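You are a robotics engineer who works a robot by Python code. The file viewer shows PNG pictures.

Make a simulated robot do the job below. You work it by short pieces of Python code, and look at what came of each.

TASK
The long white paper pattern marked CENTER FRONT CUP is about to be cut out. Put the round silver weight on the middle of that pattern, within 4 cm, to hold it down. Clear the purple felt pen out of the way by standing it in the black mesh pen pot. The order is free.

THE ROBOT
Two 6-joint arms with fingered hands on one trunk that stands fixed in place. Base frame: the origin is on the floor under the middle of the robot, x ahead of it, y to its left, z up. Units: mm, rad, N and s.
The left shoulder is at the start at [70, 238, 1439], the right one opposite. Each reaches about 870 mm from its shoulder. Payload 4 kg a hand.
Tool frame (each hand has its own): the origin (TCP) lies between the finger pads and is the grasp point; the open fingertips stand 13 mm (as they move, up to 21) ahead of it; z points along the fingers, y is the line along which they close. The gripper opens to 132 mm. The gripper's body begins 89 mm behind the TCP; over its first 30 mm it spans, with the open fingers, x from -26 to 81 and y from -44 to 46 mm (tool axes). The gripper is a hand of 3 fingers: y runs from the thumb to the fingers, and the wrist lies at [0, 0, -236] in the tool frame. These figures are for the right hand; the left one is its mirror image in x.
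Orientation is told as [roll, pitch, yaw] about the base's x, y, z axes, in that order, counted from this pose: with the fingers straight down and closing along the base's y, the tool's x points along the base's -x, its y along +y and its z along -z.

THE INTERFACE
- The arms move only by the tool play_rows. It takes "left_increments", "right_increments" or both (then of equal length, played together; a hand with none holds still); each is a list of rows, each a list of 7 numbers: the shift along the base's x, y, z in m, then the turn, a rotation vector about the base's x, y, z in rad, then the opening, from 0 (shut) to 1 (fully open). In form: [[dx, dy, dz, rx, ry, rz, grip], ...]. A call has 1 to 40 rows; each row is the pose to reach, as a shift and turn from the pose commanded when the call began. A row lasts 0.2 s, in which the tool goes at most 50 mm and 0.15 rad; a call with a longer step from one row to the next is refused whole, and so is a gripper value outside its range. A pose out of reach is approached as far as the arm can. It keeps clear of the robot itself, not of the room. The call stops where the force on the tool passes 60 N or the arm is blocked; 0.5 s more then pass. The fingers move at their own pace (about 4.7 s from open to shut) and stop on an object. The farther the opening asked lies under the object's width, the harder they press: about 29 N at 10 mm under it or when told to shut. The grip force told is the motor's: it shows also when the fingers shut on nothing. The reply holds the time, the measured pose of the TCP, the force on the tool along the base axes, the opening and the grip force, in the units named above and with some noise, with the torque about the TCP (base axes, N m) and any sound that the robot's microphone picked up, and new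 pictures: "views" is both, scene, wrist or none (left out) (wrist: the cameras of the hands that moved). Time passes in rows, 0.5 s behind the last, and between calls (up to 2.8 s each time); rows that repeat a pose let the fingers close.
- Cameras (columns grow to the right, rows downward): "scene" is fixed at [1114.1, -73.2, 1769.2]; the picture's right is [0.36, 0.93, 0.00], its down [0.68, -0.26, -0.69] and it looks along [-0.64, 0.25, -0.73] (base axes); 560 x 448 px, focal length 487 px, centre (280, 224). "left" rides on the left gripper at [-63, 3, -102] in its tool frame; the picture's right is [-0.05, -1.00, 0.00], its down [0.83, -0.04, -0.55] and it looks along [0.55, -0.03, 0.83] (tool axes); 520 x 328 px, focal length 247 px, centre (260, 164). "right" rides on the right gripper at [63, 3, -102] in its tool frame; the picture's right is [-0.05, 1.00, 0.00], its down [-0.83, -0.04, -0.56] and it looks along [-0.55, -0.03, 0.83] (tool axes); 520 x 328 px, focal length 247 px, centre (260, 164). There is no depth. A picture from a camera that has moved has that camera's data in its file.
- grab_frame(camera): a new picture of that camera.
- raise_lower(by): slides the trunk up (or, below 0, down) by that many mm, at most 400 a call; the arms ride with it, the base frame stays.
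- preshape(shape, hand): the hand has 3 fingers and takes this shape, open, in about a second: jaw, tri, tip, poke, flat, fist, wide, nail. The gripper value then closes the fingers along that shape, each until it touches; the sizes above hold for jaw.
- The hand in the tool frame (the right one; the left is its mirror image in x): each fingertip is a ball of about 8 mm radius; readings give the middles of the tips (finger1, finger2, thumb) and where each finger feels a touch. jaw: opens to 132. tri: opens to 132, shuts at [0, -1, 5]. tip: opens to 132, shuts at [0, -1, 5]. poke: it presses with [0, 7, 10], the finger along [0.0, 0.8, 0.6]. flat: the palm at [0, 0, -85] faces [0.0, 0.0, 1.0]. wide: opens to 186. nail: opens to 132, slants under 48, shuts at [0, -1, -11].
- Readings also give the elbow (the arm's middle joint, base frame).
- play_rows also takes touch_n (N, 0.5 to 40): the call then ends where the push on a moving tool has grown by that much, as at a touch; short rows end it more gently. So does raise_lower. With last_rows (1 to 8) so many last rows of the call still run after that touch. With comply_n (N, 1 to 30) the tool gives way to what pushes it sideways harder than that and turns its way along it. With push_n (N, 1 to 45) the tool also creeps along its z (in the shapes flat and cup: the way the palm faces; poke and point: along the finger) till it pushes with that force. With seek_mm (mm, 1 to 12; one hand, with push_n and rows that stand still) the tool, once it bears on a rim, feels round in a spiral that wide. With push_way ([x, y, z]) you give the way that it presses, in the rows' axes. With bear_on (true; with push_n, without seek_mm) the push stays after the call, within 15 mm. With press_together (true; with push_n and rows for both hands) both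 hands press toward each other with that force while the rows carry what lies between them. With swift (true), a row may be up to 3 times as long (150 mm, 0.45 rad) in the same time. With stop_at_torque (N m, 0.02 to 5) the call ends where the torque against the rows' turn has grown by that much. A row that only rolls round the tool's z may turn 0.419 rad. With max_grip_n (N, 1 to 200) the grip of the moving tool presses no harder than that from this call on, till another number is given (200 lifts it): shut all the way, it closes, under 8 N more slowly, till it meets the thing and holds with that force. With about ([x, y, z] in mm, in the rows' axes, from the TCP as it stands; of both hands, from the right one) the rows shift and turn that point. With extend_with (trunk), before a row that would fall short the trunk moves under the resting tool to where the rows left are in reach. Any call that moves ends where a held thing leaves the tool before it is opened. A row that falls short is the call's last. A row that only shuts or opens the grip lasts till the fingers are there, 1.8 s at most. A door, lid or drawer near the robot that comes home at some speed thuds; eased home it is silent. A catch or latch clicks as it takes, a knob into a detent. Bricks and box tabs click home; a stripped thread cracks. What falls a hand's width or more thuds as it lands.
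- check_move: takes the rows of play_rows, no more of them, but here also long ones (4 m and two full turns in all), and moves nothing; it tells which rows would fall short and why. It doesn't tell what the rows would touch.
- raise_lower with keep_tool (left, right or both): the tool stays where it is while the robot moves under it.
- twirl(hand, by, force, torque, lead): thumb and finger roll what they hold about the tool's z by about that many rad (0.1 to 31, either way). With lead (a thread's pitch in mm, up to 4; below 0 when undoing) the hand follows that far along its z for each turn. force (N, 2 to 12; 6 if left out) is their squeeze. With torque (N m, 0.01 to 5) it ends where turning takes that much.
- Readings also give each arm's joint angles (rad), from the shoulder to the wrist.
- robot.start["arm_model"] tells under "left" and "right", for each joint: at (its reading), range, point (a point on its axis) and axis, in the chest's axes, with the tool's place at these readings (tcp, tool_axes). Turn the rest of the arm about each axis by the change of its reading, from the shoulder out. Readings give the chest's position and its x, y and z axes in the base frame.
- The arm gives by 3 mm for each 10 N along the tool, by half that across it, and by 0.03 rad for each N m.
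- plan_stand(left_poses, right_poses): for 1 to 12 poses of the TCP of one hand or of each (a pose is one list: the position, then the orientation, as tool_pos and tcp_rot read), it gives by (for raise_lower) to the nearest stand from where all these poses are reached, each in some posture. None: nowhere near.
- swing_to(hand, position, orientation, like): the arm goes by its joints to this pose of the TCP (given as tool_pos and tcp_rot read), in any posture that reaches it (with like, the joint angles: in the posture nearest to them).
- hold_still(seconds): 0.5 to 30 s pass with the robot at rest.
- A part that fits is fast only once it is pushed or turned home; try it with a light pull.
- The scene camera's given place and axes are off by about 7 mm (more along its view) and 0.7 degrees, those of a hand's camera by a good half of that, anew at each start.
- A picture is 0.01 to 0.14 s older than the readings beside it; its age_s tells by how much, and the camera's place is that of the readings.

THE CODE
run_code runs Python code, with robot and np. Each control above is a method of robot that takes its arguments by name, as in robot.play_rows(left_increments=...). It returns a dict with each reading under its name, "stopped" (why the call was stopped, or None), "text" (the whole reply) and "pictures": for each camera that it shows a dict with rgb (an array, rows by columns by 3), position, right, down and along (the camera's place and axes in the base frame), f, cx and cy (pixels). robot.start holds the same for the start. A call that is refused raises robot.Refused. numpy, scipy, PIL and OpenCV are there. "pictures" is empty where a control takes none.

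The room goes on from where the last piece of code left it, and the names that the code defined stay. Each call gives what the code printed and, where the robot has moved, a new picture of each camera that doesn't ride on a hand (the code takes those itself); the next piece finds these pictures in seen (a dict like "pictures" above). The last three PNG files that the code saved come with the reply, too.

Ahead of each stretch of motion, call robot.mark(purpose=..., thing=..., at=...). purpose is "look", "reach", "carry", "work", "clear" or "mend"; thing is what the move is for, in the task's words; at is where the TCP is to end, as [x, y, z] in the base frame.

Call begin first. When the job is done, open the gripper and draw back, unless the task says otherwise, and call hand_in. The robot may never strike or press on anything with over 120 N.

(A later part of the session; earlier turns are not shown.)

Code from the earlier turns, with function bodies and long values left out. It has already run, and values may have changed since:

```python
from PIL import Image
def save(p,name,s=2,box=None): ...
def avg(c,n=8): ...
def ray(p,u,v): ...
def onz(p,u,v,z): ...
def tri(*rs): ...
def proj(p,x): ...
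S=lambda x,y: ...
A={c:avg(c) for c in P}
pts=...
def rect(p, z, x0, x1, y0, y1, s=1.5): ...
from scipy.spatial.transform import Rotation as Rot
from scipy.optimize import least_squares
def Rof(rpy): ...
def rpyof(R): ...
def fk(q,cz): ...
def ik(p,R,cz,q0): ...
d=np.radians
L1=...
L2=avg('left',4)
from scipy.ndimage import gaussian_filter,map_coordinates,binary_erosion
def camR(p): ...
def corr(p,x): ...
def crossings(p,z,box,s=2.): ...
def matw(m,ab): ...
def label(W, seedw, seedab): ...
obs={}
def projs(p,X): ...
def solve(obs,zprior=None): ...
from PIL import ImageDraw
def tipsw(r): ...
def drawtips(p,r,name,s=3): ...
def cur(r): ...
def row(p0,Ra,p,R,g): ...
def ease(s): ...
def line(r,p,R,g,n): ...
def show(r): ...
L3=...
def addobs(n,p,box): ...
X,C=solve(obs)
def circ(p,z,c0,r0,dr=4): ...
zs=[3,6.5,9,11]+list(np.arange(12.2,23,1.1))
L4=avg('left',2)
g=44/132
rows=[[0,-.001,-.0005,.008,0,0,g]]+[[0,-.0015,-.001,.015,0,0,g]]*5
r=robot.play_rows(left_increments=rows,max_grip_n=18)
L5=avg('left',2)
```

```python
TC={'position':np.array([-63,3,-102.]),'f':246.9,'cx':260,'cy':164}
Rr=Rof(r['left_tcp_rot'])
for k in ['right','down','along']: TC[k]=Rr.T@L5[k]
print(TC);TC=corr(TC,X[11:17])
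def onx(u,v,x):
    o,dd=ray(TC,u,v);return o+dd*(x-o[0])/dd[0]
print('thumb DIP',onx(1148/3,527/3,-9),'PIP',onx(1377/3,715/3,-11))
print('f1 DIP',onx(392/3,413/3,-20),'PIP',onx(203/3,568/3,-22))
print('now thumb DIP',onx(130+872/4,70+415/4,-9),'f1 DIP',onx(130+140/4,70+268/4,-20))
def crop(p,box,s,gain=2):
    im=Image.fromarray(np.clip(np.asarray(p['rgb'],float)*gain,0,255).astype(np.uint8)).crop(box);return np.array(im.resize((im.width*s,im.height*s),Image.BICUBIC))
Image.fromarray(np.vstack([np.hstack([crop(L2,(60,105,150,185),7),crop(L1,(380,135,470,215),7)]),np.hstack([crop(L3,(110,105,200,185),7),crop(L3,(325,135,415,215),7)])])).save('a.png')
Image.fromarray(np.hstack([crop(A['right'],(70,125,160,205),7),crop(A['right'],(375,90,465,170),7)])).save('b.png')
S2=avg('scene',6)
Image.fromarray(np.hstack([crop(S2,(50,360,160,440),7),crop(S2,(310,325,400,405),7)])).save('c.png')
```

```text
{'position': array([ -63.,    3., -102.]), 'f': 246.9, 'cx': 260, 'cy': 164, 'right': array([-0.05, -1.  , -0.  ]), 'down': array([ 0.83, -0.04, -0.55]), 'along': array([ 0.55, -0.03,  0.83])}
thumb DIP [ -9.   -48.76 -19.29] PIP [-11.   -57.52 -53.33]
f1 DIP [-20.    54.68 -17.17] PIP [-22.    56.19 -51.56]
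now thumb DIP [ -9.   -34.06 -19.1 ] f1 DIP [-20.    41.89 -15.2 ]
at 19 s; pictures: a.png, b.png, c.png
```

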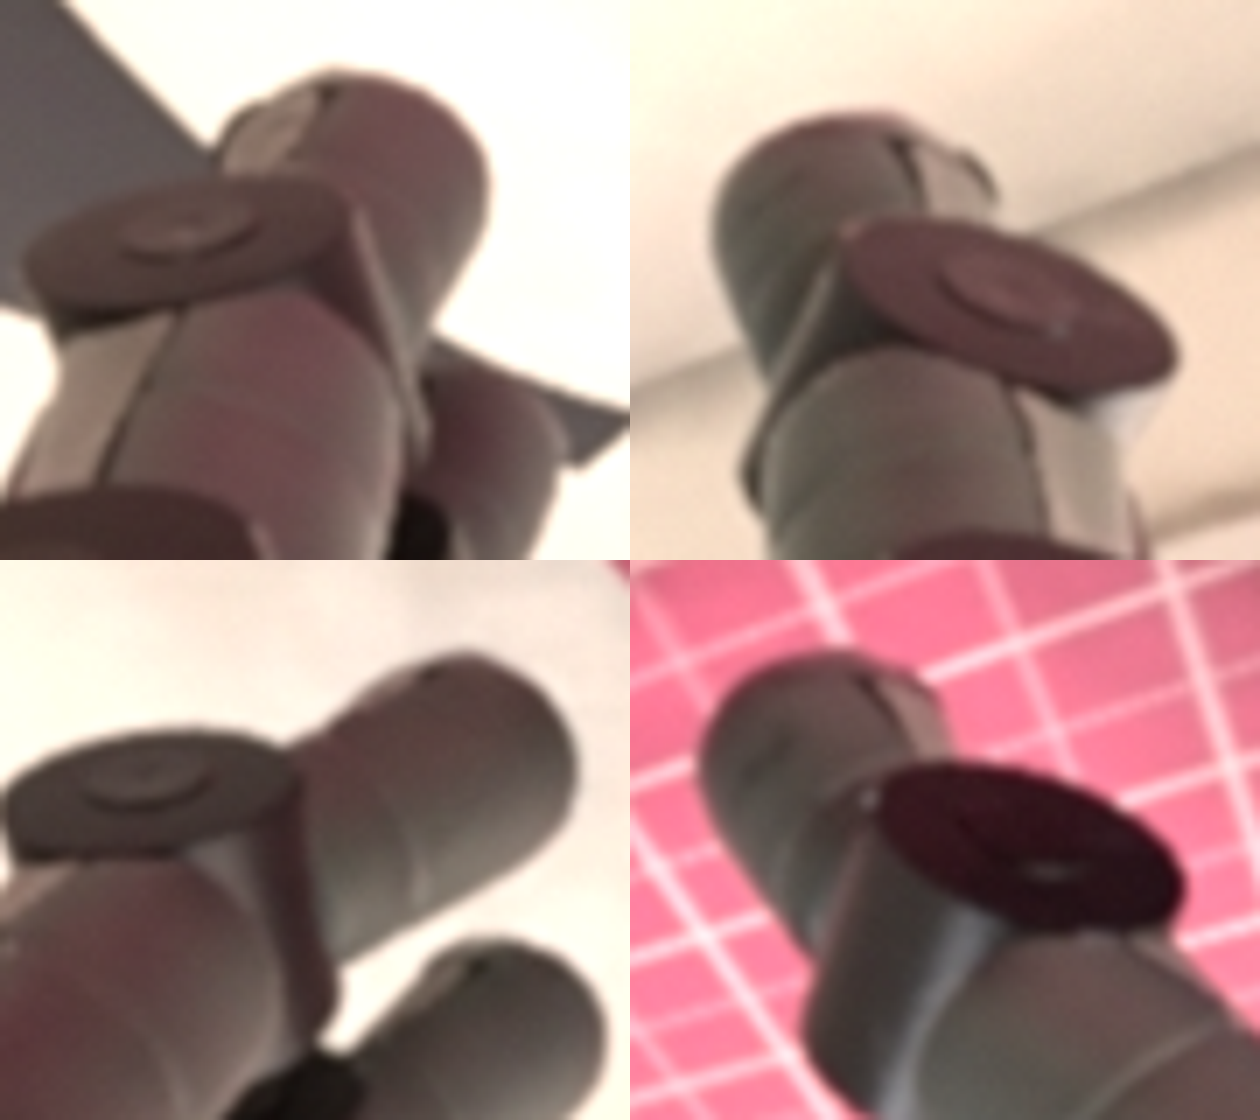

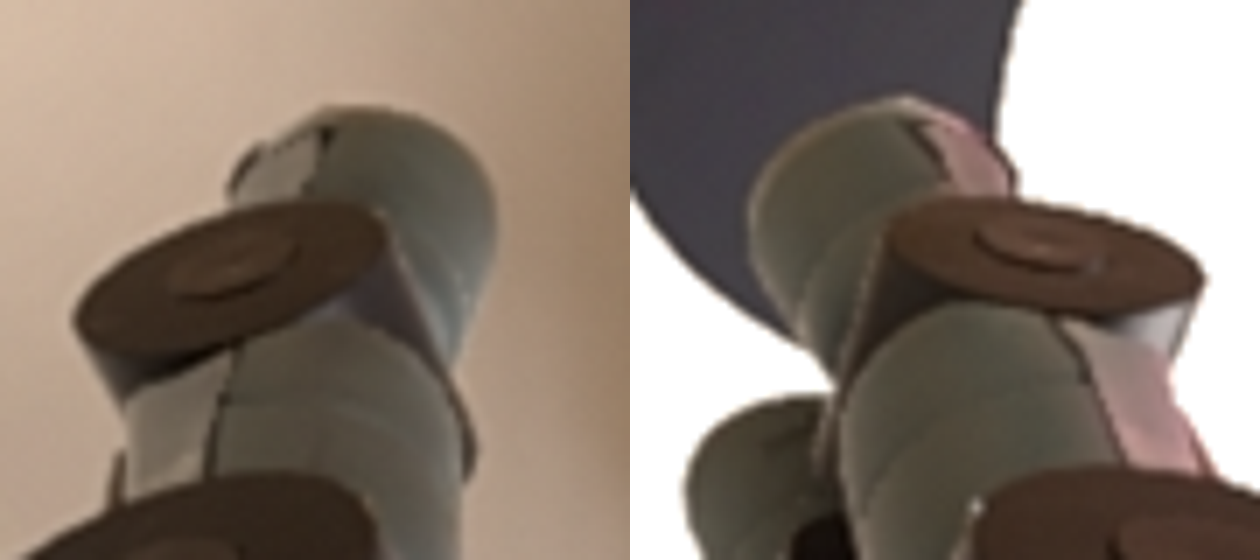

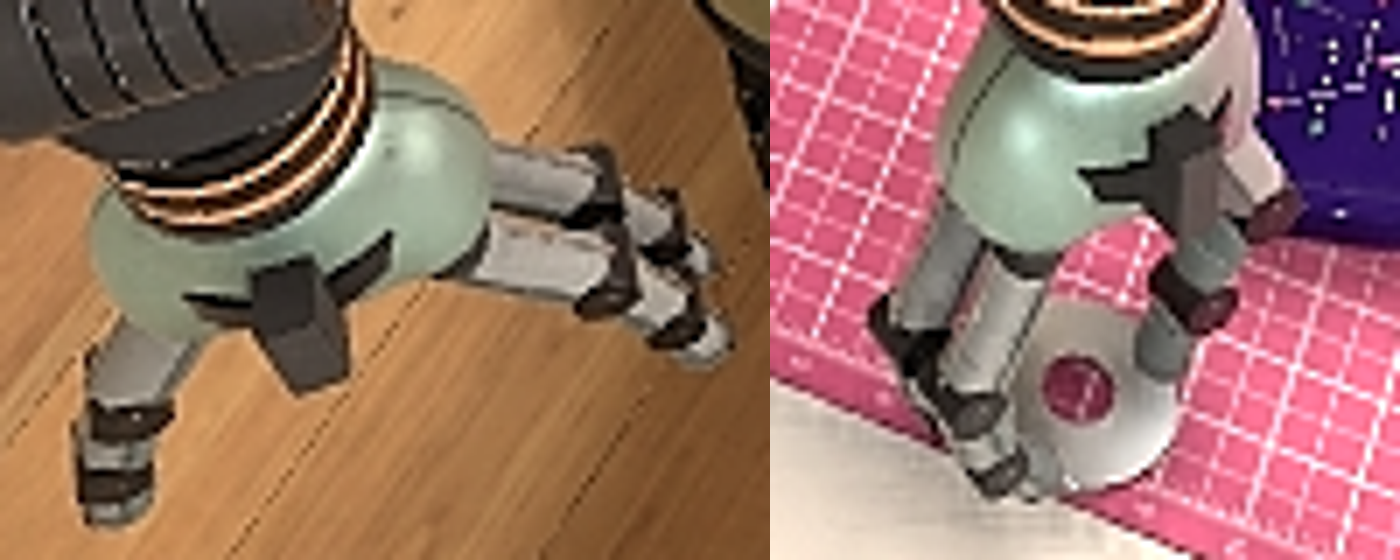

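```python
def toolplane(p,u,v,tp,R,ax=1,val=0):
    o,dd=ray(p,u,v);o=R.T@(o-tp);dd=R.T@dd;return o+dd*(val-o[ax])/dd[ax]
for u,v in [(612,295),(580,150),(605,178)]:
    print(toolplane(C['sc'],290+u/8,280+v/8,np.array([724.4,221.5,950.8]),Rof([.002,.245,-3.139])))
for u,v in [(322,386),(280,263),(300,297)]:
    print('right',toolplane(C['sc'],50+u/7,360+v/7,np.array([654.7,-237.2,860.3]),Rof([0,.002,0])))
def Rlow(az,p,psi=9.5): # camera up; thumb and finger2 level
    return Rot.from_euler('z',d(az)).as_matrix()@Rot.from_euler('y',-d(p)).as_matrix()@Rof([0,0,-d(psi)])
R=Rlow(0,60);print(R@[12,36,5],R@[0,-37,4],R@[-12,36,5])
for cz in [1139,1220,1300]:
    for az in [0,15,30]:
        print(cz,az,ik(np.array([752,218,870.]),Rlow(az,60),cz,[.6,0,0,1.3,0,-.8,1.57]))
    for az in [30,45,60,75,90]:
        print(' pat',cz,az,ik(np.array([468,480,870.]),Rlow(az,60),cz,[.2,.3,0,1.6,0,-.8,2]))
```

```text
[  44.06    0.   -109.79]
[  29.4     0.   -138.14]
[  40.08    0.   -139.24]
right [ -50.97    0.   -117.5 ]
right [ -32.99    0.   -145.77]
right [ -34.04    0.   -129.54]
[ 1.38 37.49 -7.6 ] [  0.41 -36.49  -7.29] [13.22 33.53 12.9 ]
1139 0 (array([ 0.51, -0.06,  0.  ,  1.53, -0.06, -0.99,  1.41]), np.float64(4.715449840858494e-13), array([251.67, 220.38, 873.89]))
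1139 15 (array([ 0.53, -0.19,  0.  ,  1.47, -0.48, -0.99,  1.71]), np.float64(4.4780277639548934e-13), array([255.44, 176.85, 883.12]))
1139 30 (array([ 0.61, -0.29,  0.  ,  1.31, -0.85, -1.06,  2.06]), np.float64(5.036074405936907e-13), array([270.62, 146.88, 904.31]))
 pat 1139 30 (array([-0.49,  1.33,  0.  ,  2.32, -0.02, -1.25,  3.  ]), np.float64(18.165686935906937), array([  61.46,  549.53, 1058.53]))
 pat 1139 45 (array([-0.25,  0.86,  0.  ,  2.32, -0.15, -1.51,  2.64]), np.float64(3.3421114881499193e-13), array([ 47.69, 480.33, 928.68]))
 pat 1139 60 (array([-0.04,  0.43,  0.  ,  2.21, -0.5 , -1.66,  2.4 ]), np.float64(6.223178423906716e-13), array([ 90.15, 371.9 , 847.32]))
 pat 1139 75 (array([ 0.13,  0.22,  0.  ,  2.06, -0.79, -1.76,  2.39]), np.float64(4.387538832051699e-13), array([139.72, 309.47, 833.26]))
 pat 1139 90 (array([ 0.28,  0.15,  0.  ,  1.87, -0.97, -1.88,  2.49]), np.float64(8.262407806799098e-13), array([186.42, 284.47, 842.7 ]))
1220 0 (array([ 0.44, -0.05,  0.  ,  1.37, -0.06, -0.76,  1.42]), np.float64(3.520063329020381e-13), array([233.59, 222.5 , 943.29]))
1220 15 (array([ 0.47, -0.17,  0.  ,  1.31, -0.53, -0.79,  1.84]), np.float64(4.1031485708070726e-13), array([239.94, 183.91, 952.1 ]))
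1220 30 (array([ 0.56, -0.26,  0.  ,  1.14, -0.93, -0.9 ,  2.25]), np.float64(5.694117371506898e-13), array([260.71, 156.51, 973.83]))
 pat 1220 30 (array([-0.53,  0.99,  0.  ,  2.17, -0.22, -1.03,  2.82]), np.float64(1.9527112187178496e-13), array([   8.93,  506.87, 1054.38]))
 pat 1220 45 (array([-0.31,  0.59,  0.  ,  2.14, -0.37, -1.26,  2.57]), np.float64(3.3250630319951825e-13), array([ 18.39, 416.76, 957.81]))
 pat 1220 60 (array([-0.13,  0.33,  0.  ,  2.05, -0.61, -1.43,  2.51]), np.float64(4.259434785700461e-13), array([ 59.4 , 341.13, 915.68]))
 pat 1220 75 (array([ 0.03,  0.18,  0.  ,  1.9 , -0.82, -1.58,  2.57]), np.float64(2.122627044149693e-11), array([109.07, 295.81, 906.1 ]))
 pat 1220 90 (array([ 0.19,  0.12,  0.  ,  1.71, -0.95, -1.75,  2.69]), np.float64(5.784372797307645e-13), array([159.82, 277.2 , 913.64]))
1300 0 (array([ 0.43, -0.04,  0.  ,  1.12, -0.07, -0.51,  1.44]), np.float64(2.6297107257549506e-13), array([ 232.31,  224.78, 1022.43]))
1300 15 (array([ 0.47, -0.15,  0.  ,  1.05, -0.68, -0.57,  2.05]), np.float64(3.008794985240914e-13), array([ 241.45,  191.62, 1031.62]))
1300 30 (array([ 0.59, -0.22,  0.  ,  0.84, -1.11, -0.74,  2.56]), np.float64(3.7735058735393243e-13), array([ 269.82,  167.34, 1057.7 ]))
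 pat 1300 30 (array([-0.45,  0.65,  0.  ,  1.95, -0.39, -0.8 ,  2.63]), np.float64(5.562545987722128e-12), array([ -14.03,  431.04, 1057.07]))
 pat 1300 45 (array([-0.31,  0.42,  0.  ,  1.92, -0.54, -1.03,  2.61]), np.float64(2.831585890002002e-13), array([   8.87,  367.93, 1012.43]))
 pat 1300 60 (array([-0.17,  0.24,  0.  ,  1.83, -0.73, -1.23,  2.65]), np.float64(1.4541667950324307e-12), array([ 48.89, 315.63, 988.77]))
 pat 1300 75 (array([-0.01,  0.14,  0.  ,  1.69, -0.87, -1.42,  2.76]), np.float64(3.3011239843483844e-13), array([ 98.02, 283.43, 982.93]))
 pat 1300 90 (array([ 0.16,  0.1 ,  0.  ,  1.5 , -0.95, -1.61,  2.9 ]), np.float64(2.713568233673885e-13), array([150.99, 270.04, 990.38]))
at 19 s; pictures: none, as the robot has not moved
```

```python
Rw=Rlow(25,63);wc=np.array([754.3,218.3,862.]);ph=wc+[0,0,16]-Rw@[6,0,4.5]
robot.mark(purpose='mend',thing='round silver weight',at=(ph-[0,0,16]).round().tolist())
r=robot.raise_lower(by=80);show(r)
def jrows(r,p,R,g,n,q0=None,lin=True):
    cz=r['chest position'][2];qa=np.array(r['left_joint angles']);qb,e,_=ik(p,R,cz,qa if q0 is None else q0);print('goal q',qb,e)
    p0,Ra=cur(r);pa,Rfa,_=fk(qa,cz);dR=Rot.from_matrix(Ra@Rfa.T).as_rotvec()
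    v=np.minimum(1,np.minimum(np.arange(1,n+1),np.arange(n,0,-1))/3.5);ss=np.cumsum(v)/v.sum();rows=[];poses=[]
    for s in ss:
        pp,RR,_=fk(qa+(qb-qa)*s,cz);pp=p0+(p-p0)*s**2 if lin else pp+(p0-pa)*(1-s)
        RR=Rot.from_rotvec(dR*(1-s)).as_matrix()@RR;rows.append(row(p0,Ra,pp,RR,g));poses.append((pp,RR))
    return rows,poses
rows,poses=jrows(r,ph,Rw,70/132,29,[.5,-.2,0,1.2,-.8,-.85,2.1])
body=np.array([[-81,30,-89],[-81,-30,-89],[55,0,-110],[12,45,16],[-12,45,16],[0,-48,15]])
for pp,RR in poses[::3]+poses[-1:]: print(pp,RR[:,2],(body@RR.T+pp)[:,2])
print(robot.check_move(left_increments=rows)['text'])
```

```text
stopped the held thing left the tool; the commanded pose is now the measured one
time_s: 20.2
left_tool_pos: [759.4, 217.9, 887.6]
left_tcp_rot: [0.036, 0.208, -2.982]
left_wrist_force: [-1.0, -0.2, 0.2]
left_ft_torque: [0.01, -0.01, -0.02]
left_width: 44.7
left_gripper_force: 0.1
left_shape: jaw
left_fingertips: [[-12.2, 30.4, 4.9], [12.2, 30.1, 4.6], [0.3, -30.9, 4.3]]
left_joint angles: [1.307, -0.03, 0.0, 0.415, -0.01, -1.504, -1.388]
left_elbow: [384.6, 227.7, 1103.0]
trunk travel left (down, up): [-606.0, 334.0]
chest position: [5.8, -0.3, 1159.7]
stopped: the held thing left the tool; the commanded pose is now the measured one
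goal q [ 0.55 -0.27  0.    1.36 -0.79 -0.95  1.99] 8.004728840702223e-11
[759.4 217.9 887.6] [ 0.22  0.   -0.98] [ 958.21  955.98 1006.76  876.23  871.09  871.17]
[759.34 217.89 887.58] [ 0.29  0.06 -0.96] [ 952.34  947.42 1008.22  879.35  872.6   869.29]
[759.13 217.85 887.49] [ 0.37  0.12 -0.92] [ 948.34  936.26 1007.17  885.84  877.8   864.03]
[758.76 217.79 887.35] [ 0.46  0.17 -0.87] [ 950.35  928.35 1001.02  893.69  886.04  856.64]
[758.24 217.69 887.15] [ 0.53  0.21 -0.82] [959.01 926.9  988.72 900.66 895.62 849.19]
[757.58 217.57 886.89] [ 0.61  0.25 -0.75] [972.67 933.28 970.58 904.52 904.21 844.07]
[756.76 217.43 886.57] [ 0.67  0.28 -0.68] [987.86 946.61 948.32 903.64 909.51 843.31]
[755.79 217.25 886.2 ] [ 0.73  0.32 -0.61] [1000.19  963.96  924.69  897.45  909.83  848.1 ]
[754.67 217.05 885.76] [ 0.77  0.35 -0.53] [1005.37  981.07  902.81  886.58  904.49  858.39]
[753.65 216.87 885.36] [ 0.8   0.37 -0.46] [1002.18  991.57  888.37  875.5   896.36  869.95]
[753.52 216.84 885.32] [ 0.81  0.38 -0.45] [1001.32  992.49  886.92  874.12  895.22  871.45]
left hand would fall short: row 26, 27, 28, 29 (row 26: the arm would meet the robot's body; short by 1.0 mm and 0.175 rad; the last pose is in reach with the trunk moved by 150.0 mm; with extend_with the robot looks for a place from which the rows are in reach)
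left fingertips at the last pose, as now bent (base frame): [[751.0, 248.0, 902.0], [739.0, 247.0, 881.0], [766.0, 190.0, 883.0]]
at 20 s; pictures: scene
```

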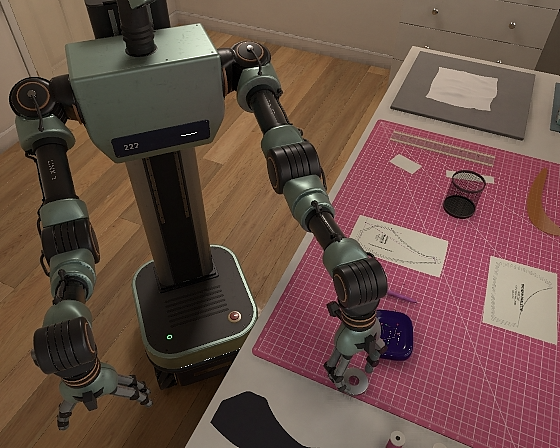

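```python
r=robot.raise_lower(by=110);show(r)
for az in [22,18,14]:
    Rw=Rlow(az,63);ph=wc+[0,0,16]-Rw@[6,0,4.5]
    rows,poses=jrows(r,ph,Rw,70/132,29,[.5,-.2,0,1.2,-.8,-.85,2.1])
    c=robot.check_move(left_increments=rows+[row(*cur(r),ph-[0,0,20],Rw,.5),row(*cur(r),ph+[0,0,40],Rw,.5)])['text'];print(az,c)
    if 'every row' in c: break
for pp,RR in poses[::3]+poses[-1:]: print(pp,RR[:,2],(body@RR.T+pp)[:,2])
```

```text
stopped None
time_s: 22.1
left_tool_pos: [758.6, 217.7, 999.8]
left_tcp_rot: [0.036, 0.208, -2.982]
left_wrist_force: [-0.1, 0.5, -0.5]
left_ft_torque: [0.01, 0.01, -0.06]
left_width: 45.0
left_gripper_force: 0.1
left_shape: jaw
left_fingertips: [[-12.2, 30.4, 4.9], [12.2, 30.1, 4.6], [0.3, -30.9, 4.3]]
left_joint angles: [1.306, -0.03, 0.0, 0.422, -0.01, -1.511, -1.388]
left_elbow: [386.9, 229.4, 1215.5]
trunk travel left (down, up): [-716.0, 224.0]
chest position: [4.8, -0.2, 1269.3]
goal q [ 0.49 -0.21  0.    1.13 -0.87 -0.69  2.2 ] 2.1573875785891538e-13
22 left hand would fall short: row 29, 30, 31 (row 29: the arm is stretched; short by 2.0 mm and 3.246 rad; the last pose is in reach with the trunk moved by 50.0 mm; with extend_with the robot looks for a place from which the rows are in reach)
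left fingertips at the last pose, as now bent (base frame): [[753.0, 248.0, 939.0], [742.0, 248.0, 918.0], [765.0, 190.0, 920.0]]
goal q [ 0.46 -0.18  0.    1.17 -0.75 -0.65  2.07] 3.0874973175001116e-13
18 every row is in reach
left fingertips at the last pose, as now bent (base frame): [[755.0, 248.0, 939.0], [744.0, 248.0, 918.0], [763.0, 189.0, 920.0]]
[758.6  217.7  999.79] [ 0.22  0.   -0.98] [1070.41 1068.14 1118.95  988.44  983.29  983.34]
[758.54 217.69 998.59] [ 0.29  0.06 -0.96] [1063.49 1058.31 1119.19  990.56  983.81  980.11]
[758.35 217.66 994.45] [ 0.37  0.12 -0.92] [1055.74 1043.18 1113.88  993.13  985.17  970.6 ]
[758.03 217.62 987.35] [ 0.46  0.17 -0.87] [1051.2  1028.62 1100.45  994.04  986.59  956.2 ]
[757.57 217.55 977.31] [ 0.54  0.21 -0.82] [1050.3  1017.74 1077.96  991.03  986.3   939.01]
[756.97 217.47 964.31] [ 0.61  0.24 -0.75] [1051.26 1011.7  1046.86  981.91  981.98  921.39]
[756.24 217.36 948.37] [ 0.68  0.26 -0.68] [1050.55 1009.47 1008.98  965.17  971.4   905.28]
[755.37 217.24 929.47] [ 0.75  0.28 -0.61] [1043.88 1008.04  967.09  940.35  952.98  891.72]
[754.37 217.1  907.62] [ 0.8   0.28 -0.53] [1027.25 1003.28  924.25  908.18  926.19  880.55]
[753.46 216.97 887.78] [ 0.84  0.28 -0.46] [1004.57  994.01  890.74  877.88  898.75  872.4 ]
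[753.35 216.95 885.32] [ 0.85  0.28 -0.45] [1001.32  992.49  886.92  874.12  895.22  871.45]
at 22 s; pictures: scene
```

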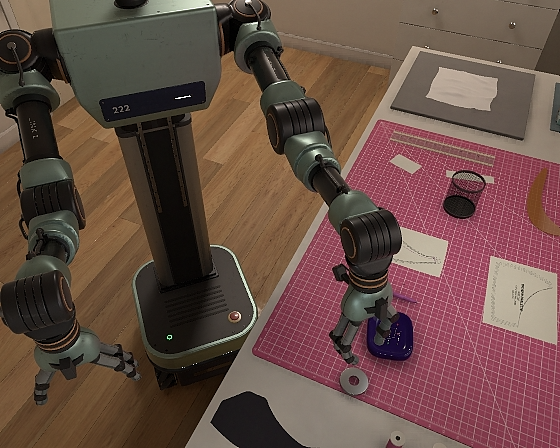

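```python
r=robot.play_rows(left_increments=rows);show(r);print(tipsw(r))
L6=avg('left',3);drawtips(L6,r,'l.png',2)
print(circ(corr(L6,X[11:17]),863.3,(754.5,218),28))
S3=avg('scene',2);save(S3,'s.png',5,(240,250,430,420))
```

```text
stopped None
time_s: 28.4
left_tool_pos: [749.3, 218.7, 887.0]
left_tcp_rot: [0.319, -1.065, -0.045]
left_wrist_force: [0.0, 0.7, 0.6]
left_ft_torque: [0.01, 0.01, -0.03]
left_width: 68.4
left_gripper_force: 0.1
left_shape: jaw
left_fingertips: [[-11.6, 42.6, 4.7], [12.0, 42.8, 4.6], [0.3, -44.7, 3.9]]
left_joint angles: [0.438, -0.187, 0.0, 1.222, -0.724, -0.675, 2.03]
left_elbow: [231.6, 180.0, 998.7]
left joints allow a turn about the tool's z of: [5.061, -0.873]
trunk travel left (down, up): [-716.0, 224.0]
chest position: [5.2, -0.1, 1268.3]
[[749.03 260.68 901.46]
 [737.47 261.36 880.89]
 [762.79 176.83 878.15]]
[751.32 217.29  27.58]
at 28 s; pictures: scene, l.png, s.png
```

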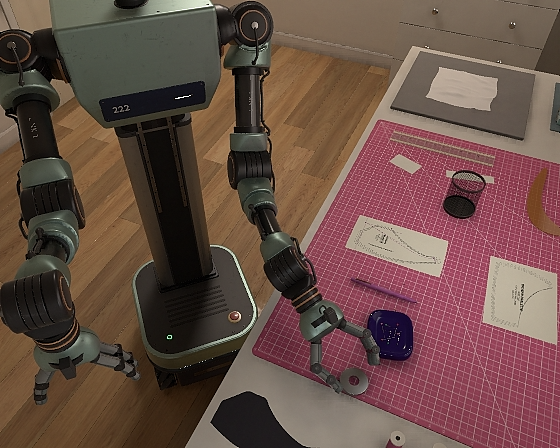

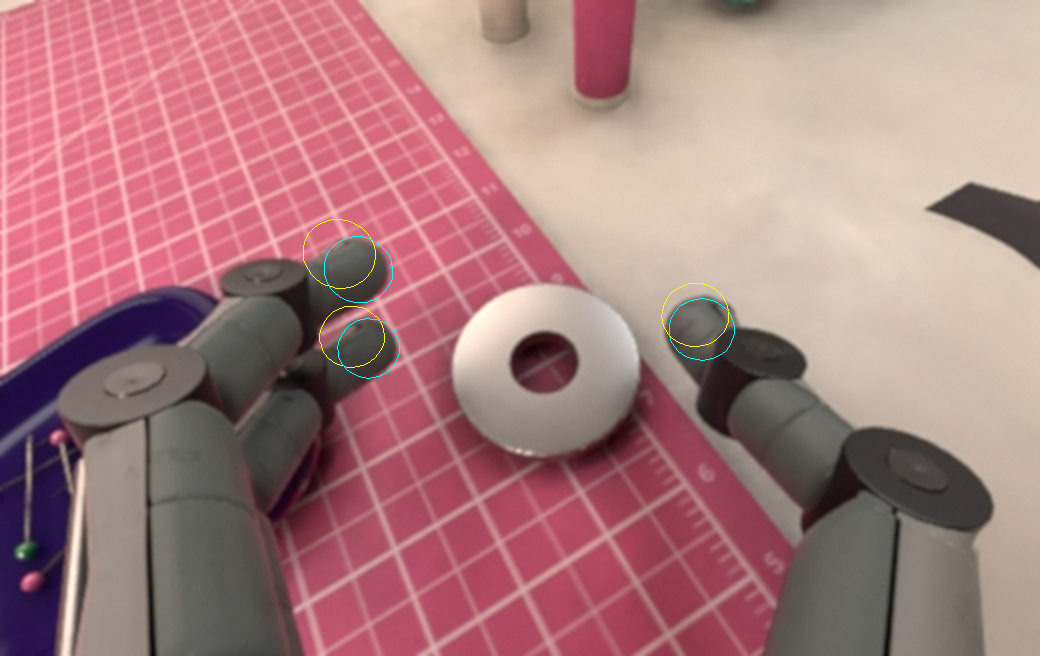

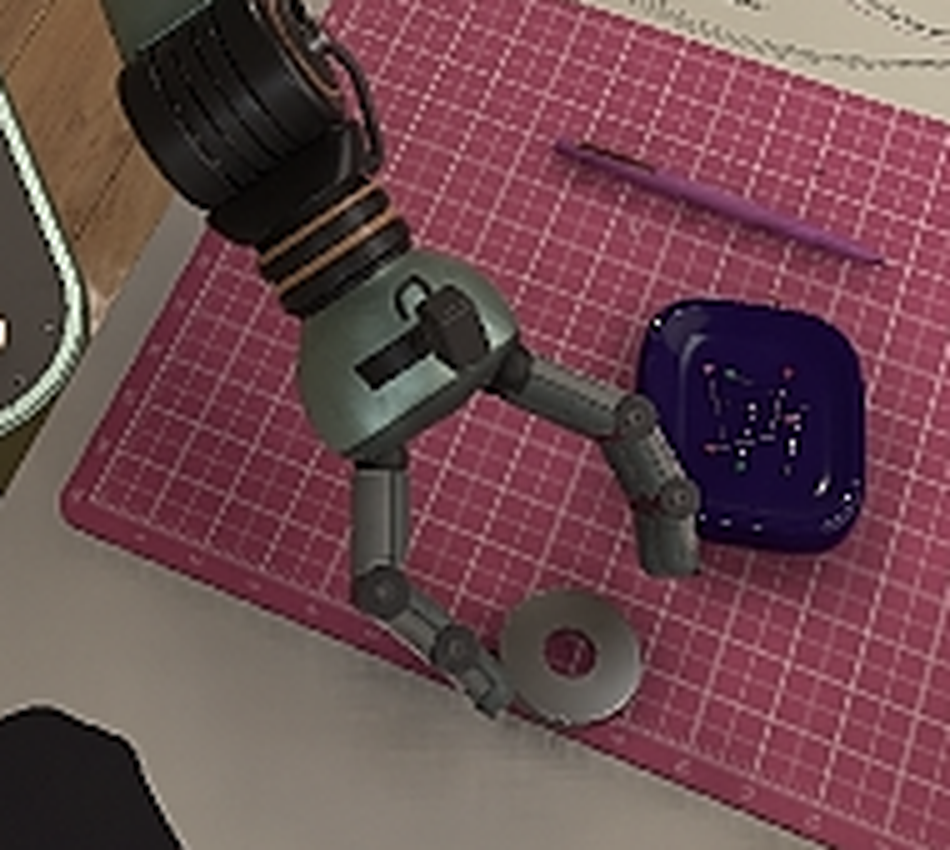

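```python
addobs('L6',L6,(640,950,130,480));X,C=solve(obs,853.4)
zt=X[2]+7.7
print(circ(corr(L6,X[11:17]),zt,(753,218),28),circ(C['L6'],zt,(753,218),28),circ(C['sc'],zt,(753,218),28))
p0,Ra=cur(r)
for n,t in [('DIP',[12,54,-17]),('mid',[12,55,-34]),('PIP',[12,56,-52])]: print(n,p0+Ra@t+[3,-1,-19])
ims=[]
for n in ['L2','L3','sc','L6']:
    im=Image.fromarray(np.clip(rect(C[n],X[2]+14,660,800,200,340,4)*1.6,0,255).astype(np.uint8));dr=ImageDraw.Draw(im)
    for t,k in [([12,43,5],8),([12,54,-17],9),([12,55,-34],9),([12,56,-52],10.5)]:
        w=p0+Ra@t+[3,-1,-19];u=((340-w[1])*4,(800-w[0])*4);dr.ellipse([u[0]-4*k,u[1]-4*k,u[0]+4*k,u[1]+4*k],outline='cyan')
    ims.append(np.array(im))
Image.fromarray(np.vstack([np.hstack(ims[:2]),np.hstack(ims[2:])])).save('a.png')
```

```text
L6 23 21 [-4.16  0.96]
mat [622.5   65.01 853.45   0.78  25.47] [0.78 0.6  0.63 0.   0.05] 
sc [-1.7  -0.12  9.71] [ 0.07 -0.39 -0.71] 
left [-2.05 -4.81 -2.62] [ 0.04 -0.33 -0.32]
L2 [ 0.93 -0.37 -0.02] [0.02 0.05 0.04]
L1 [-0.29  0.16 -0.4 ] [-0.01 -0.   -0.07]
L0 [-0.31 -0.24  0.21] [-0.01 -0.04  0.02]
L3 [-0.75  0.23  0.21] [ 0.   -0.06  0.01]
L6 [ 0.27 -0.12 -0.19] [-0.    0.   -0.05]
sc 0.09153760473525174
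L2 0.18914924997804256
L1 0.1604088035226014
L0 0.1230833242114881
L3 0.12951946235649336
L6 0.10195114037157163
[753.99 217.94  27.85] [754.18 217.67  27.9 ] [754.2  218.7   27.92]
DIP [719.65 265.16 873.53]
mid [705.07 261.43 881.5 ]
PIP [689.65 257.43 889.93]
at 28 s; pictures: a.png
```

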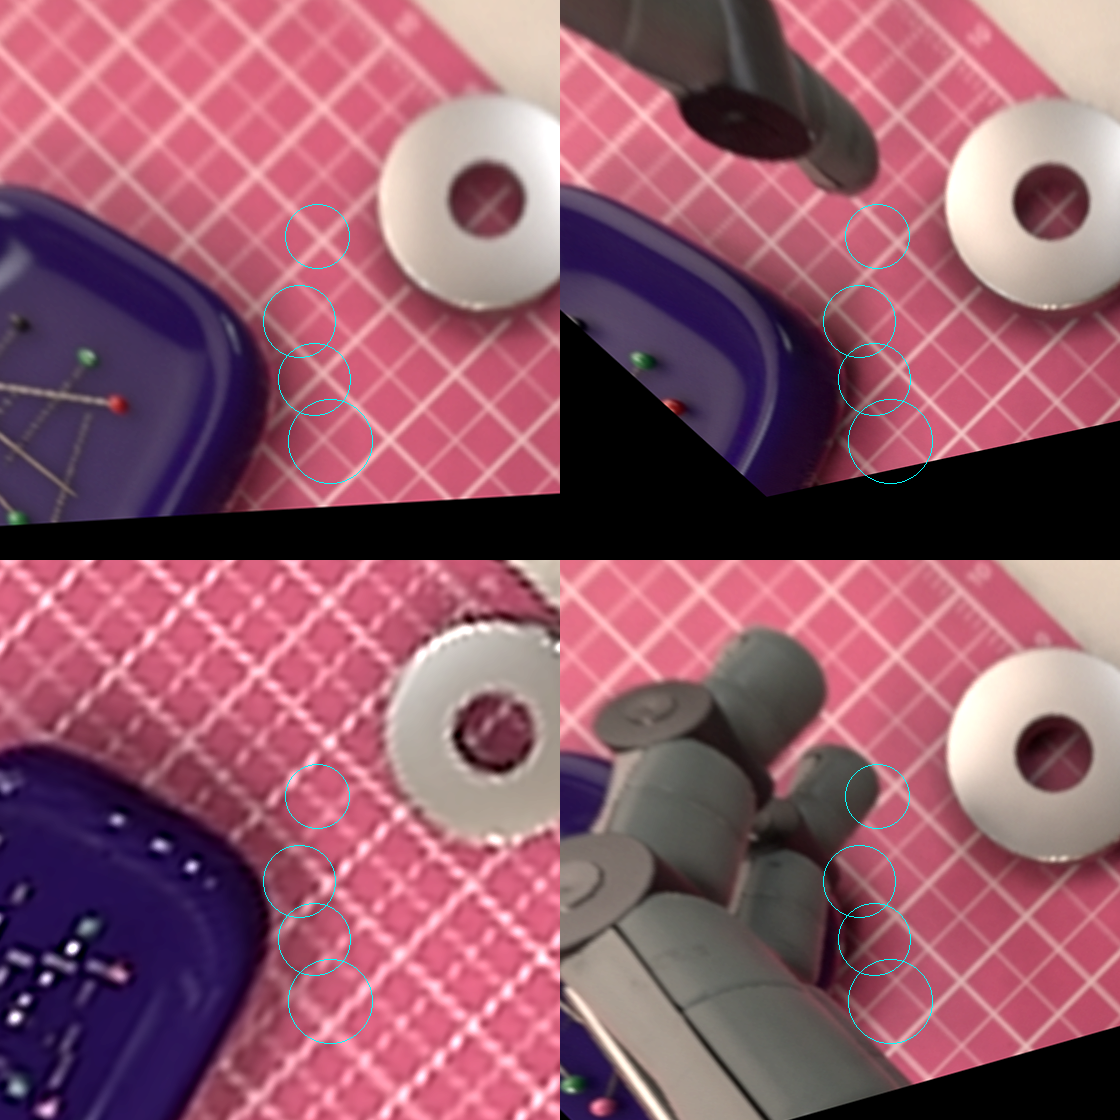

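```python
rv=np.array([-.014*.95,-.014*.31,.035])
zs=[2,5,9,12,14]+list(np.arange(15.2,24,1.1))
rows=[[.0043*min(1,z/5),-.0025*min(1,z/5),-z/1000,*(rv*min(1,z/9)),64.5/132] for z in zs]
print(robot.check_move(left_increments=rows)['text'])
robot.mark(purpose='reach',thing='round silver weight',at=[754,216,868])
r=robot.play_rows(left_increments=rows,touch_n=2.5);show(r);print(tipsw(r))
L7=avg('left',2);drawtips(L7,r,'l.png',2);print(circ(corr(L7,X[11:17]),zt,(754,218),28))
```

```text
every row is in reach
left fingertips at the last pose, as now bent (base frame): [[755.0, 258.0, 878.0], [743.0, 258.0, 857.0], [772.0, 175.0, 856.0]]
stopped stopped in row 12 (left hand): the force on the tool changed by as much as was asked; the commanded pose now lies on the row's line, as far along as the tool got
time_s: 31.4
left_tool_pos: [753.8, 215.5, 867.7]
left_tcp_rot: [0.297, -1.076, 0.007]
left_wrist_force: [-0.6, -0.8, 1.5]
left_ft_torque: [0.03, 0.03, 0.01]
left_width: 64.3
left_gripper_force: 0.0
left_shape: jaw
left_fingertips: [[-12.1, 39.9, 5.0], [12.0, 39.7, 5.5], [0.6, -41.7, 4.5]]
left_touch: [-, [15.9, 40.5, 15.4], -]
left_joint angles: [0.468, -0.192, 0.0, 1.11, -0.845, -0.635, 2.189]
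left_elbow: [240.8, 176.0, 1004.8]
left joints allow a turn about the tool's z of: [5.061, -0.698]
trunk travel left (down, up): [-716.0, 224.0]
chest position: [5.0, -0.3, 1268.3]
stopped in row 12 (left hand): the force on the tool changed by as much as was asked; the commanded pose now lies on the row's line, as far along as the tool got
[[753.2  255.11 881.62]
 [742.23 254.99 860.16]
 [768.31 177.04 859.33]]
[754.51 219.02  28.2 ]
at 31 s; pictures: scene, l.png
```

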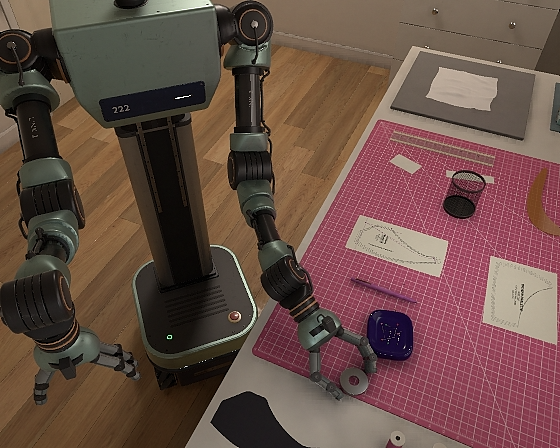

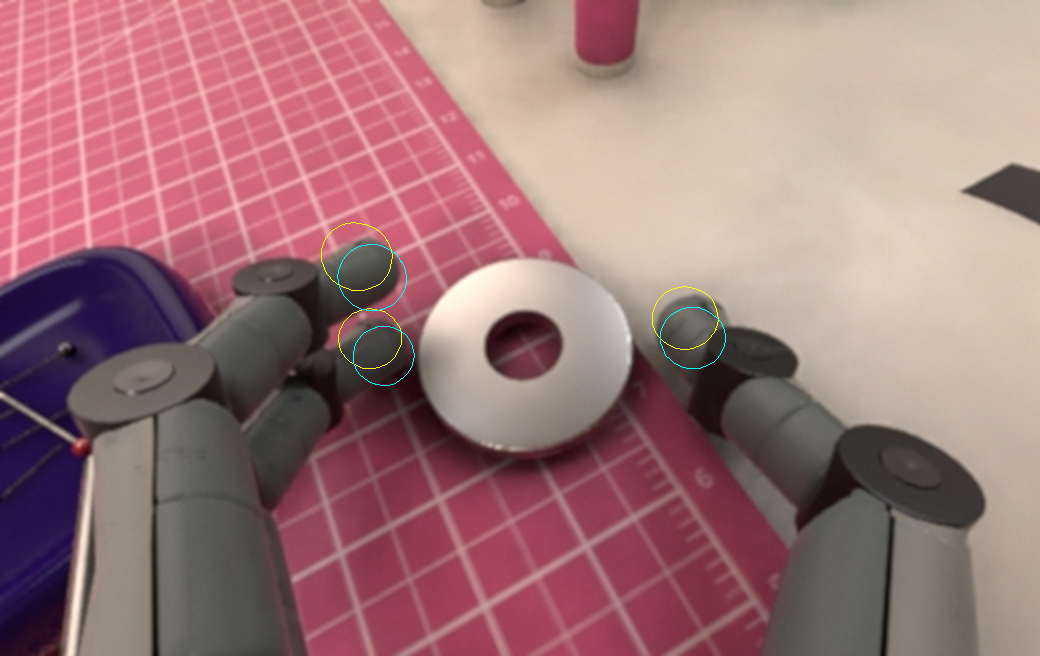

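```python
g=43/132
rows=[[-.0015,.001,0,0,0,0,g]]*5
r=robot.play_rows(left_increments=rows,max_grip_n=18);show(r);print(tipsw(r))
L8=avg('left',2);save(L8,'l.png',4,(130,90,420,260))
```

```text
stopped None
time_s: 32.8
left_tool_pos: [752.4, 216.1, 868.3]
left_tcp_rot: [0.286, -1.077, 0.018]
left_wrist_force: [-1.2, 0.0, 3.6]
left_mean force: [-0.5, -0.3, 2.61]
left_ft_torque: [-0.05, 0.0, -0.06]
left_width: 43.7
left_gripper_force: 2.7
left_shape: jaw
left_fingertips: [[-11.8, 23.3, 4.2], [11.8, 36.4, 5.9], [-0.1, -29.4, 3.7]]
left_touch: [-, [12.0, 30.0, 5.4], [2.0, -23.1, 6.5]]
left_joint angles: [0.459, -0.19, 0.0, 1.126, -0.831, -0.635, 2.18]
left_elbow: [235.0, 179.5, 999.4]
left joints allow a turn about the tool's z of: [5.061, -0.698]
trunk travel left (down, up): [-716.0, 224.0]
chest position: [3.3, -1.7, 1269.3]
[[755.33 239.69 879.9 ]
 [742.09 252.51 860.09]
 [763.36 189.13 862.77]]
at 33 s; pictures: scene, l.png
```

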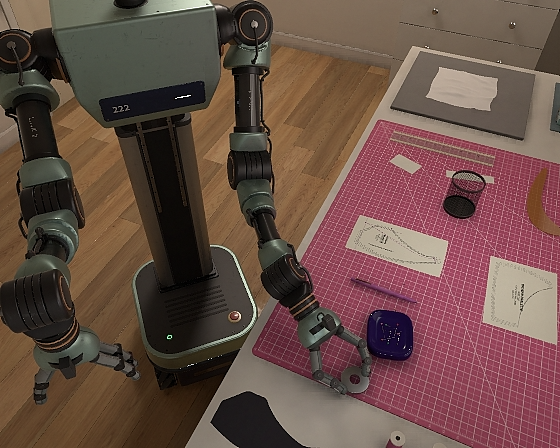

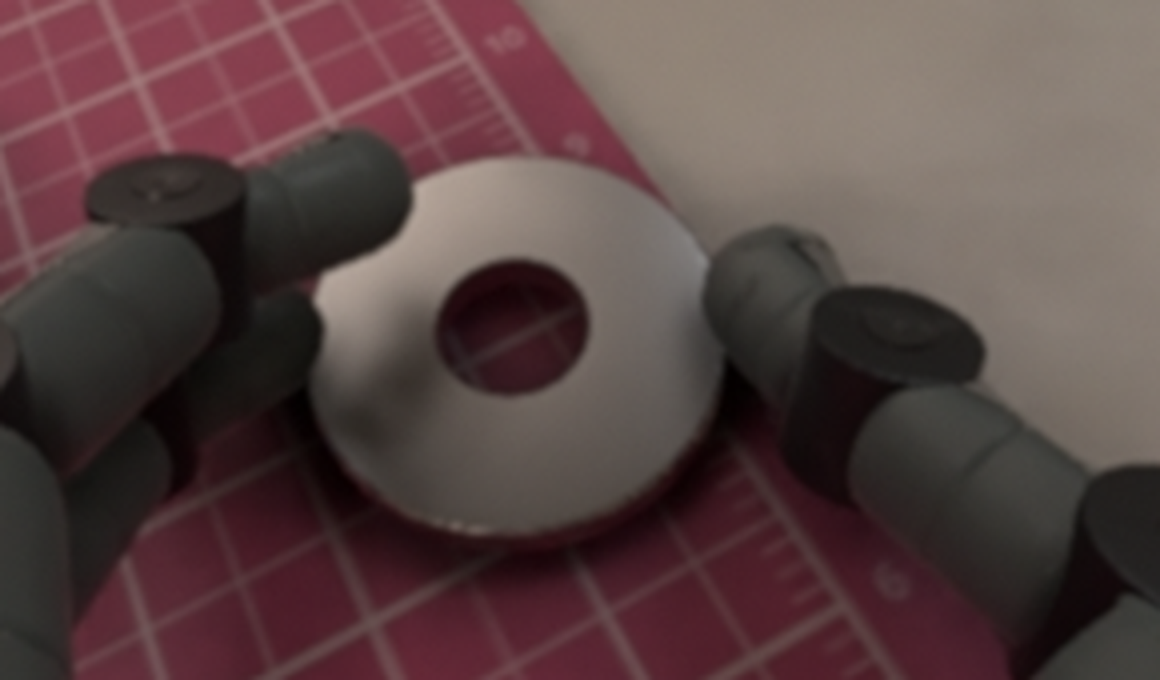

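```python
rv=np.array([.94,.34,0])*.04
rows=[[0,0,-.0013,*rv,43/132]]*2+[[0,0,-.0013,*rv,0]]*3
r=robot.play_rows(left_increments=rows,max_grip_n=14);show(r);print(tipsw(r))
L8=avg('left',2);save(L8,'l.png',4,(130,90,420,260))
```

```text
stopped None
time_s: 34.1
left_tool_pos: [753.1, 215.3, 868.4]
left_tcp_rot: [0.356, -1.064, -0.046]
left_wrist_force: [0.5, -0.9, 2.3]
left_mean force: [-0.38, 0.0, 3.15]
left_ft_torque: [0.02, -0.02, -0.03]
left_width: 41.7
left_gripper_force: 14.0
left_shape: jaw
left_fingertips: [[-11.4, 18.0, 2.7], [12.6, 35.1, 5.8], [-1.1, -29.2, 3.4]]
left_touch: [-, [12.3, 29.7, 5.3], [1.2, -24.3, 5.6]]
left_joint angles: [0.469, -0.197, 0.0, 1.107, -0.867, -0.644, 2.178]
left_elbow: [239.1, 175.9, 1003.5]
left joints allow a turn about the tool's z of: [5.061, -0.698]
trunk travel left (down, up): [-716.0, 224.0]
chest position: [3.7, -0.8, 1268.6]
[[756.18 232.99 880.18]
 [742.66 250.74 860.68]
 [764.1  188.58 862.88]]
at 34 s; pictures: scene, l.png
```

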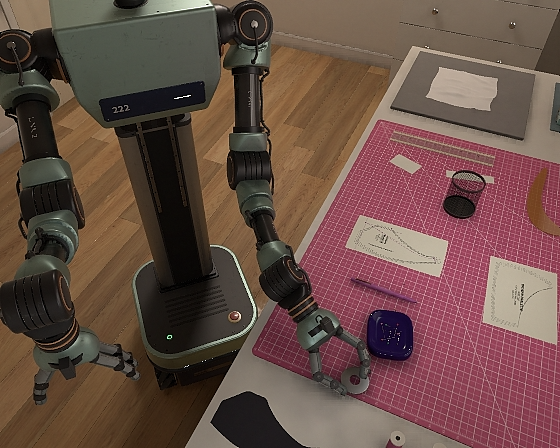

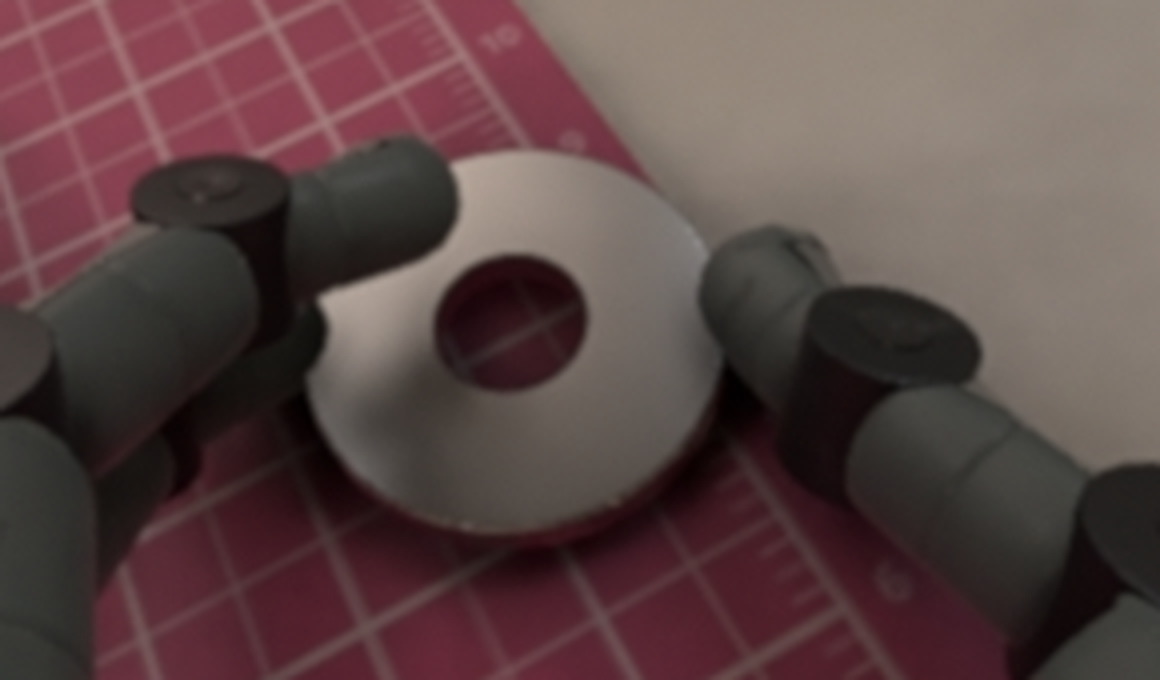

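```python
pc=np.mean([onz(C['sc'],*pts[k],X[2]) for k in ['p1','p2','p3','p4']],0);print(pc)
robot.mark(purpose='carry',thing='round silver weight',at=[round(pc[0]),round(pc[1]),869])
rows=[[0,0,z/1000,0,0,0,0] for z in [2,6,12,20,29,38,45,50]]
r=robot.play_rows(left_increments=rows);show(r);print(tipsw(r))
L9=avg('left',2);save(L9,'l.png',2)
S3=avg('scene',2);save(S3,'s.png',5,(240,250,430,420))
```

```text
[468.35 480.72 853.45]
stopped stopped in row 6 (left hand): the held thing left the tool; the commanded pose is now the measured one
time_s: 35.5
left_tool_pos: [752.7, 215.7, 897.4]
left_tcp_rot: [0.36, -1.06, -0.048]
left_wrist_force: [-0.5, 0.6, 0.0]
left_ft_torque: [-0.02, -0.01, -0.04]
left_width: 18.9
left_gripper_force: 0.1
left_shape: jaw
left_fingertips: [[-11.5, 16.4, 5.7], [12.6, 16.5, 4.6], [-0.1, -17.2, 3.8]]
left_joint angles: [0.463, -0.208, 0.0, 1.211, -0.791, -0.717, 2.063]
left_elbow: [237.4, 171.0, 1003.8]
left joints allow a turn about the tool's z of: [5.061, -0.873]
trunk travel left (down, up): [-715.0, 225.0]
chest position: [4.0, -0.7, 1268.6]
stopped in row 6 (left hand): the held thing left the tool; the commanded pose is now the measured one
[[758.76 232.79 907.65]
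 [746.05 233.1  887.15]
 [760.42 200.55 892.79]]
at 36 s; pictures: scene, l.png, s.png
```

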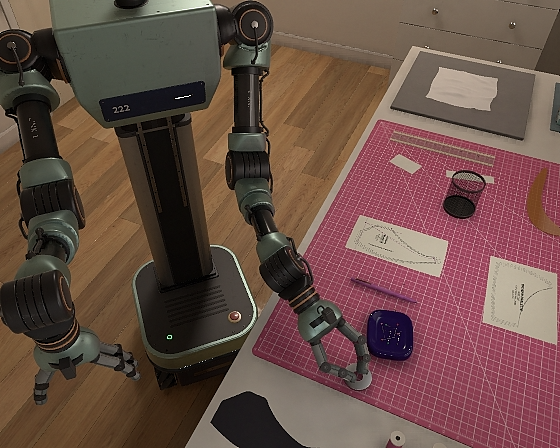

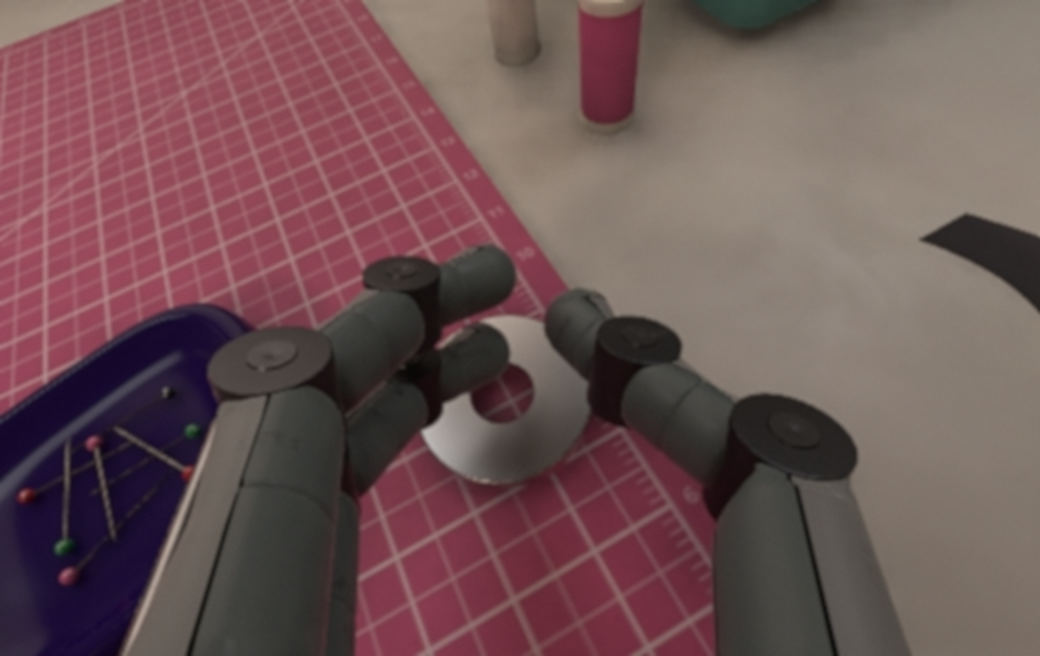

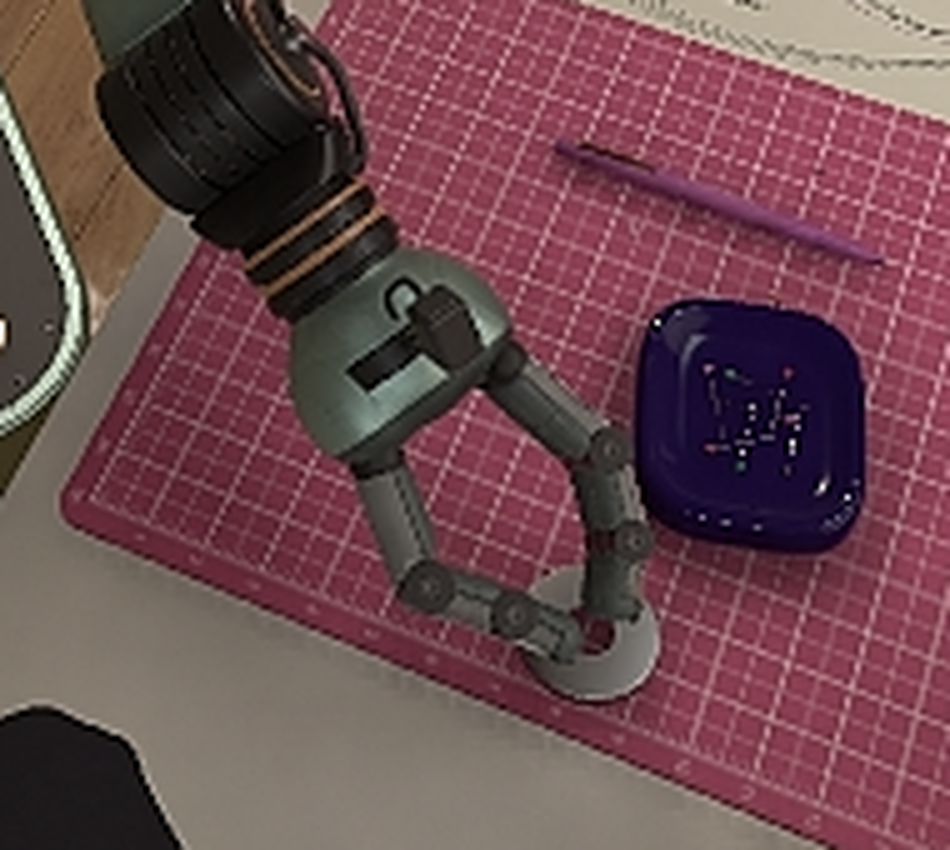

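```python
L9=avg('left',3);c9=corr(L9,X[11:17]);h0=onz(c9,251,196.5,zt)[:2];hw=circ(c9,zt,h0,10,3);print(h0,hw,circ(c9,zt,h0,28,3))
print(np.degrees(X[3]))
for a in [0,30,45,55,70,85]:
    w=matw(X[:5],np.array([a,8.])/X[4])[0]
    print(a,w,robot.check_move(left_increments=[row(*cur(r),[700,170,900],Rlow(0,30,0),.2),row(*cur(r),w+[0,0,40],Rof([0,0,d(45)]),.2),row(*cur(r),w+[0,0,-4],Rof([0,0,d(45)]),.2)])['text'].split('\n')[0])
Image.fromarray(rect(c9,zt,680,840,140,320,5)).save('a.png')
```

```text
[748.5  230.35] [748.68 230.31  10.13] [748.77 230.39  27.98]
44.94721011508577
0 [616.85  70.67 853.45] left hand would fall short: row 2, 3 (row 2: the arm would meet the robot's body; short by 74.0 mm and 0.541 rad; the last pose is in reach with the trunk moved by 50.0 mm; with extend_with the robot looks for a place from which the rows are in reach)
30 [638.08  91.87 853.45] every row is in reach
45 [648.7  102.46 853.45] every row is in reach
55 [655.78 109.53 853.45] every row is in reach
70 [666.39 120.13 853.45] every row is in reach
85 [677.01 130.72 853.45] left hand would fall short: row 3 (row 3: the arm is stretched; short by 3.0 mm and 0.0 rad; the last pose is in reach with the trunk moved by -50.0 mm; with extend_with the robot looks for a place from which the rows are in reach)
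at 36 s; pictures: scene, a.png
```

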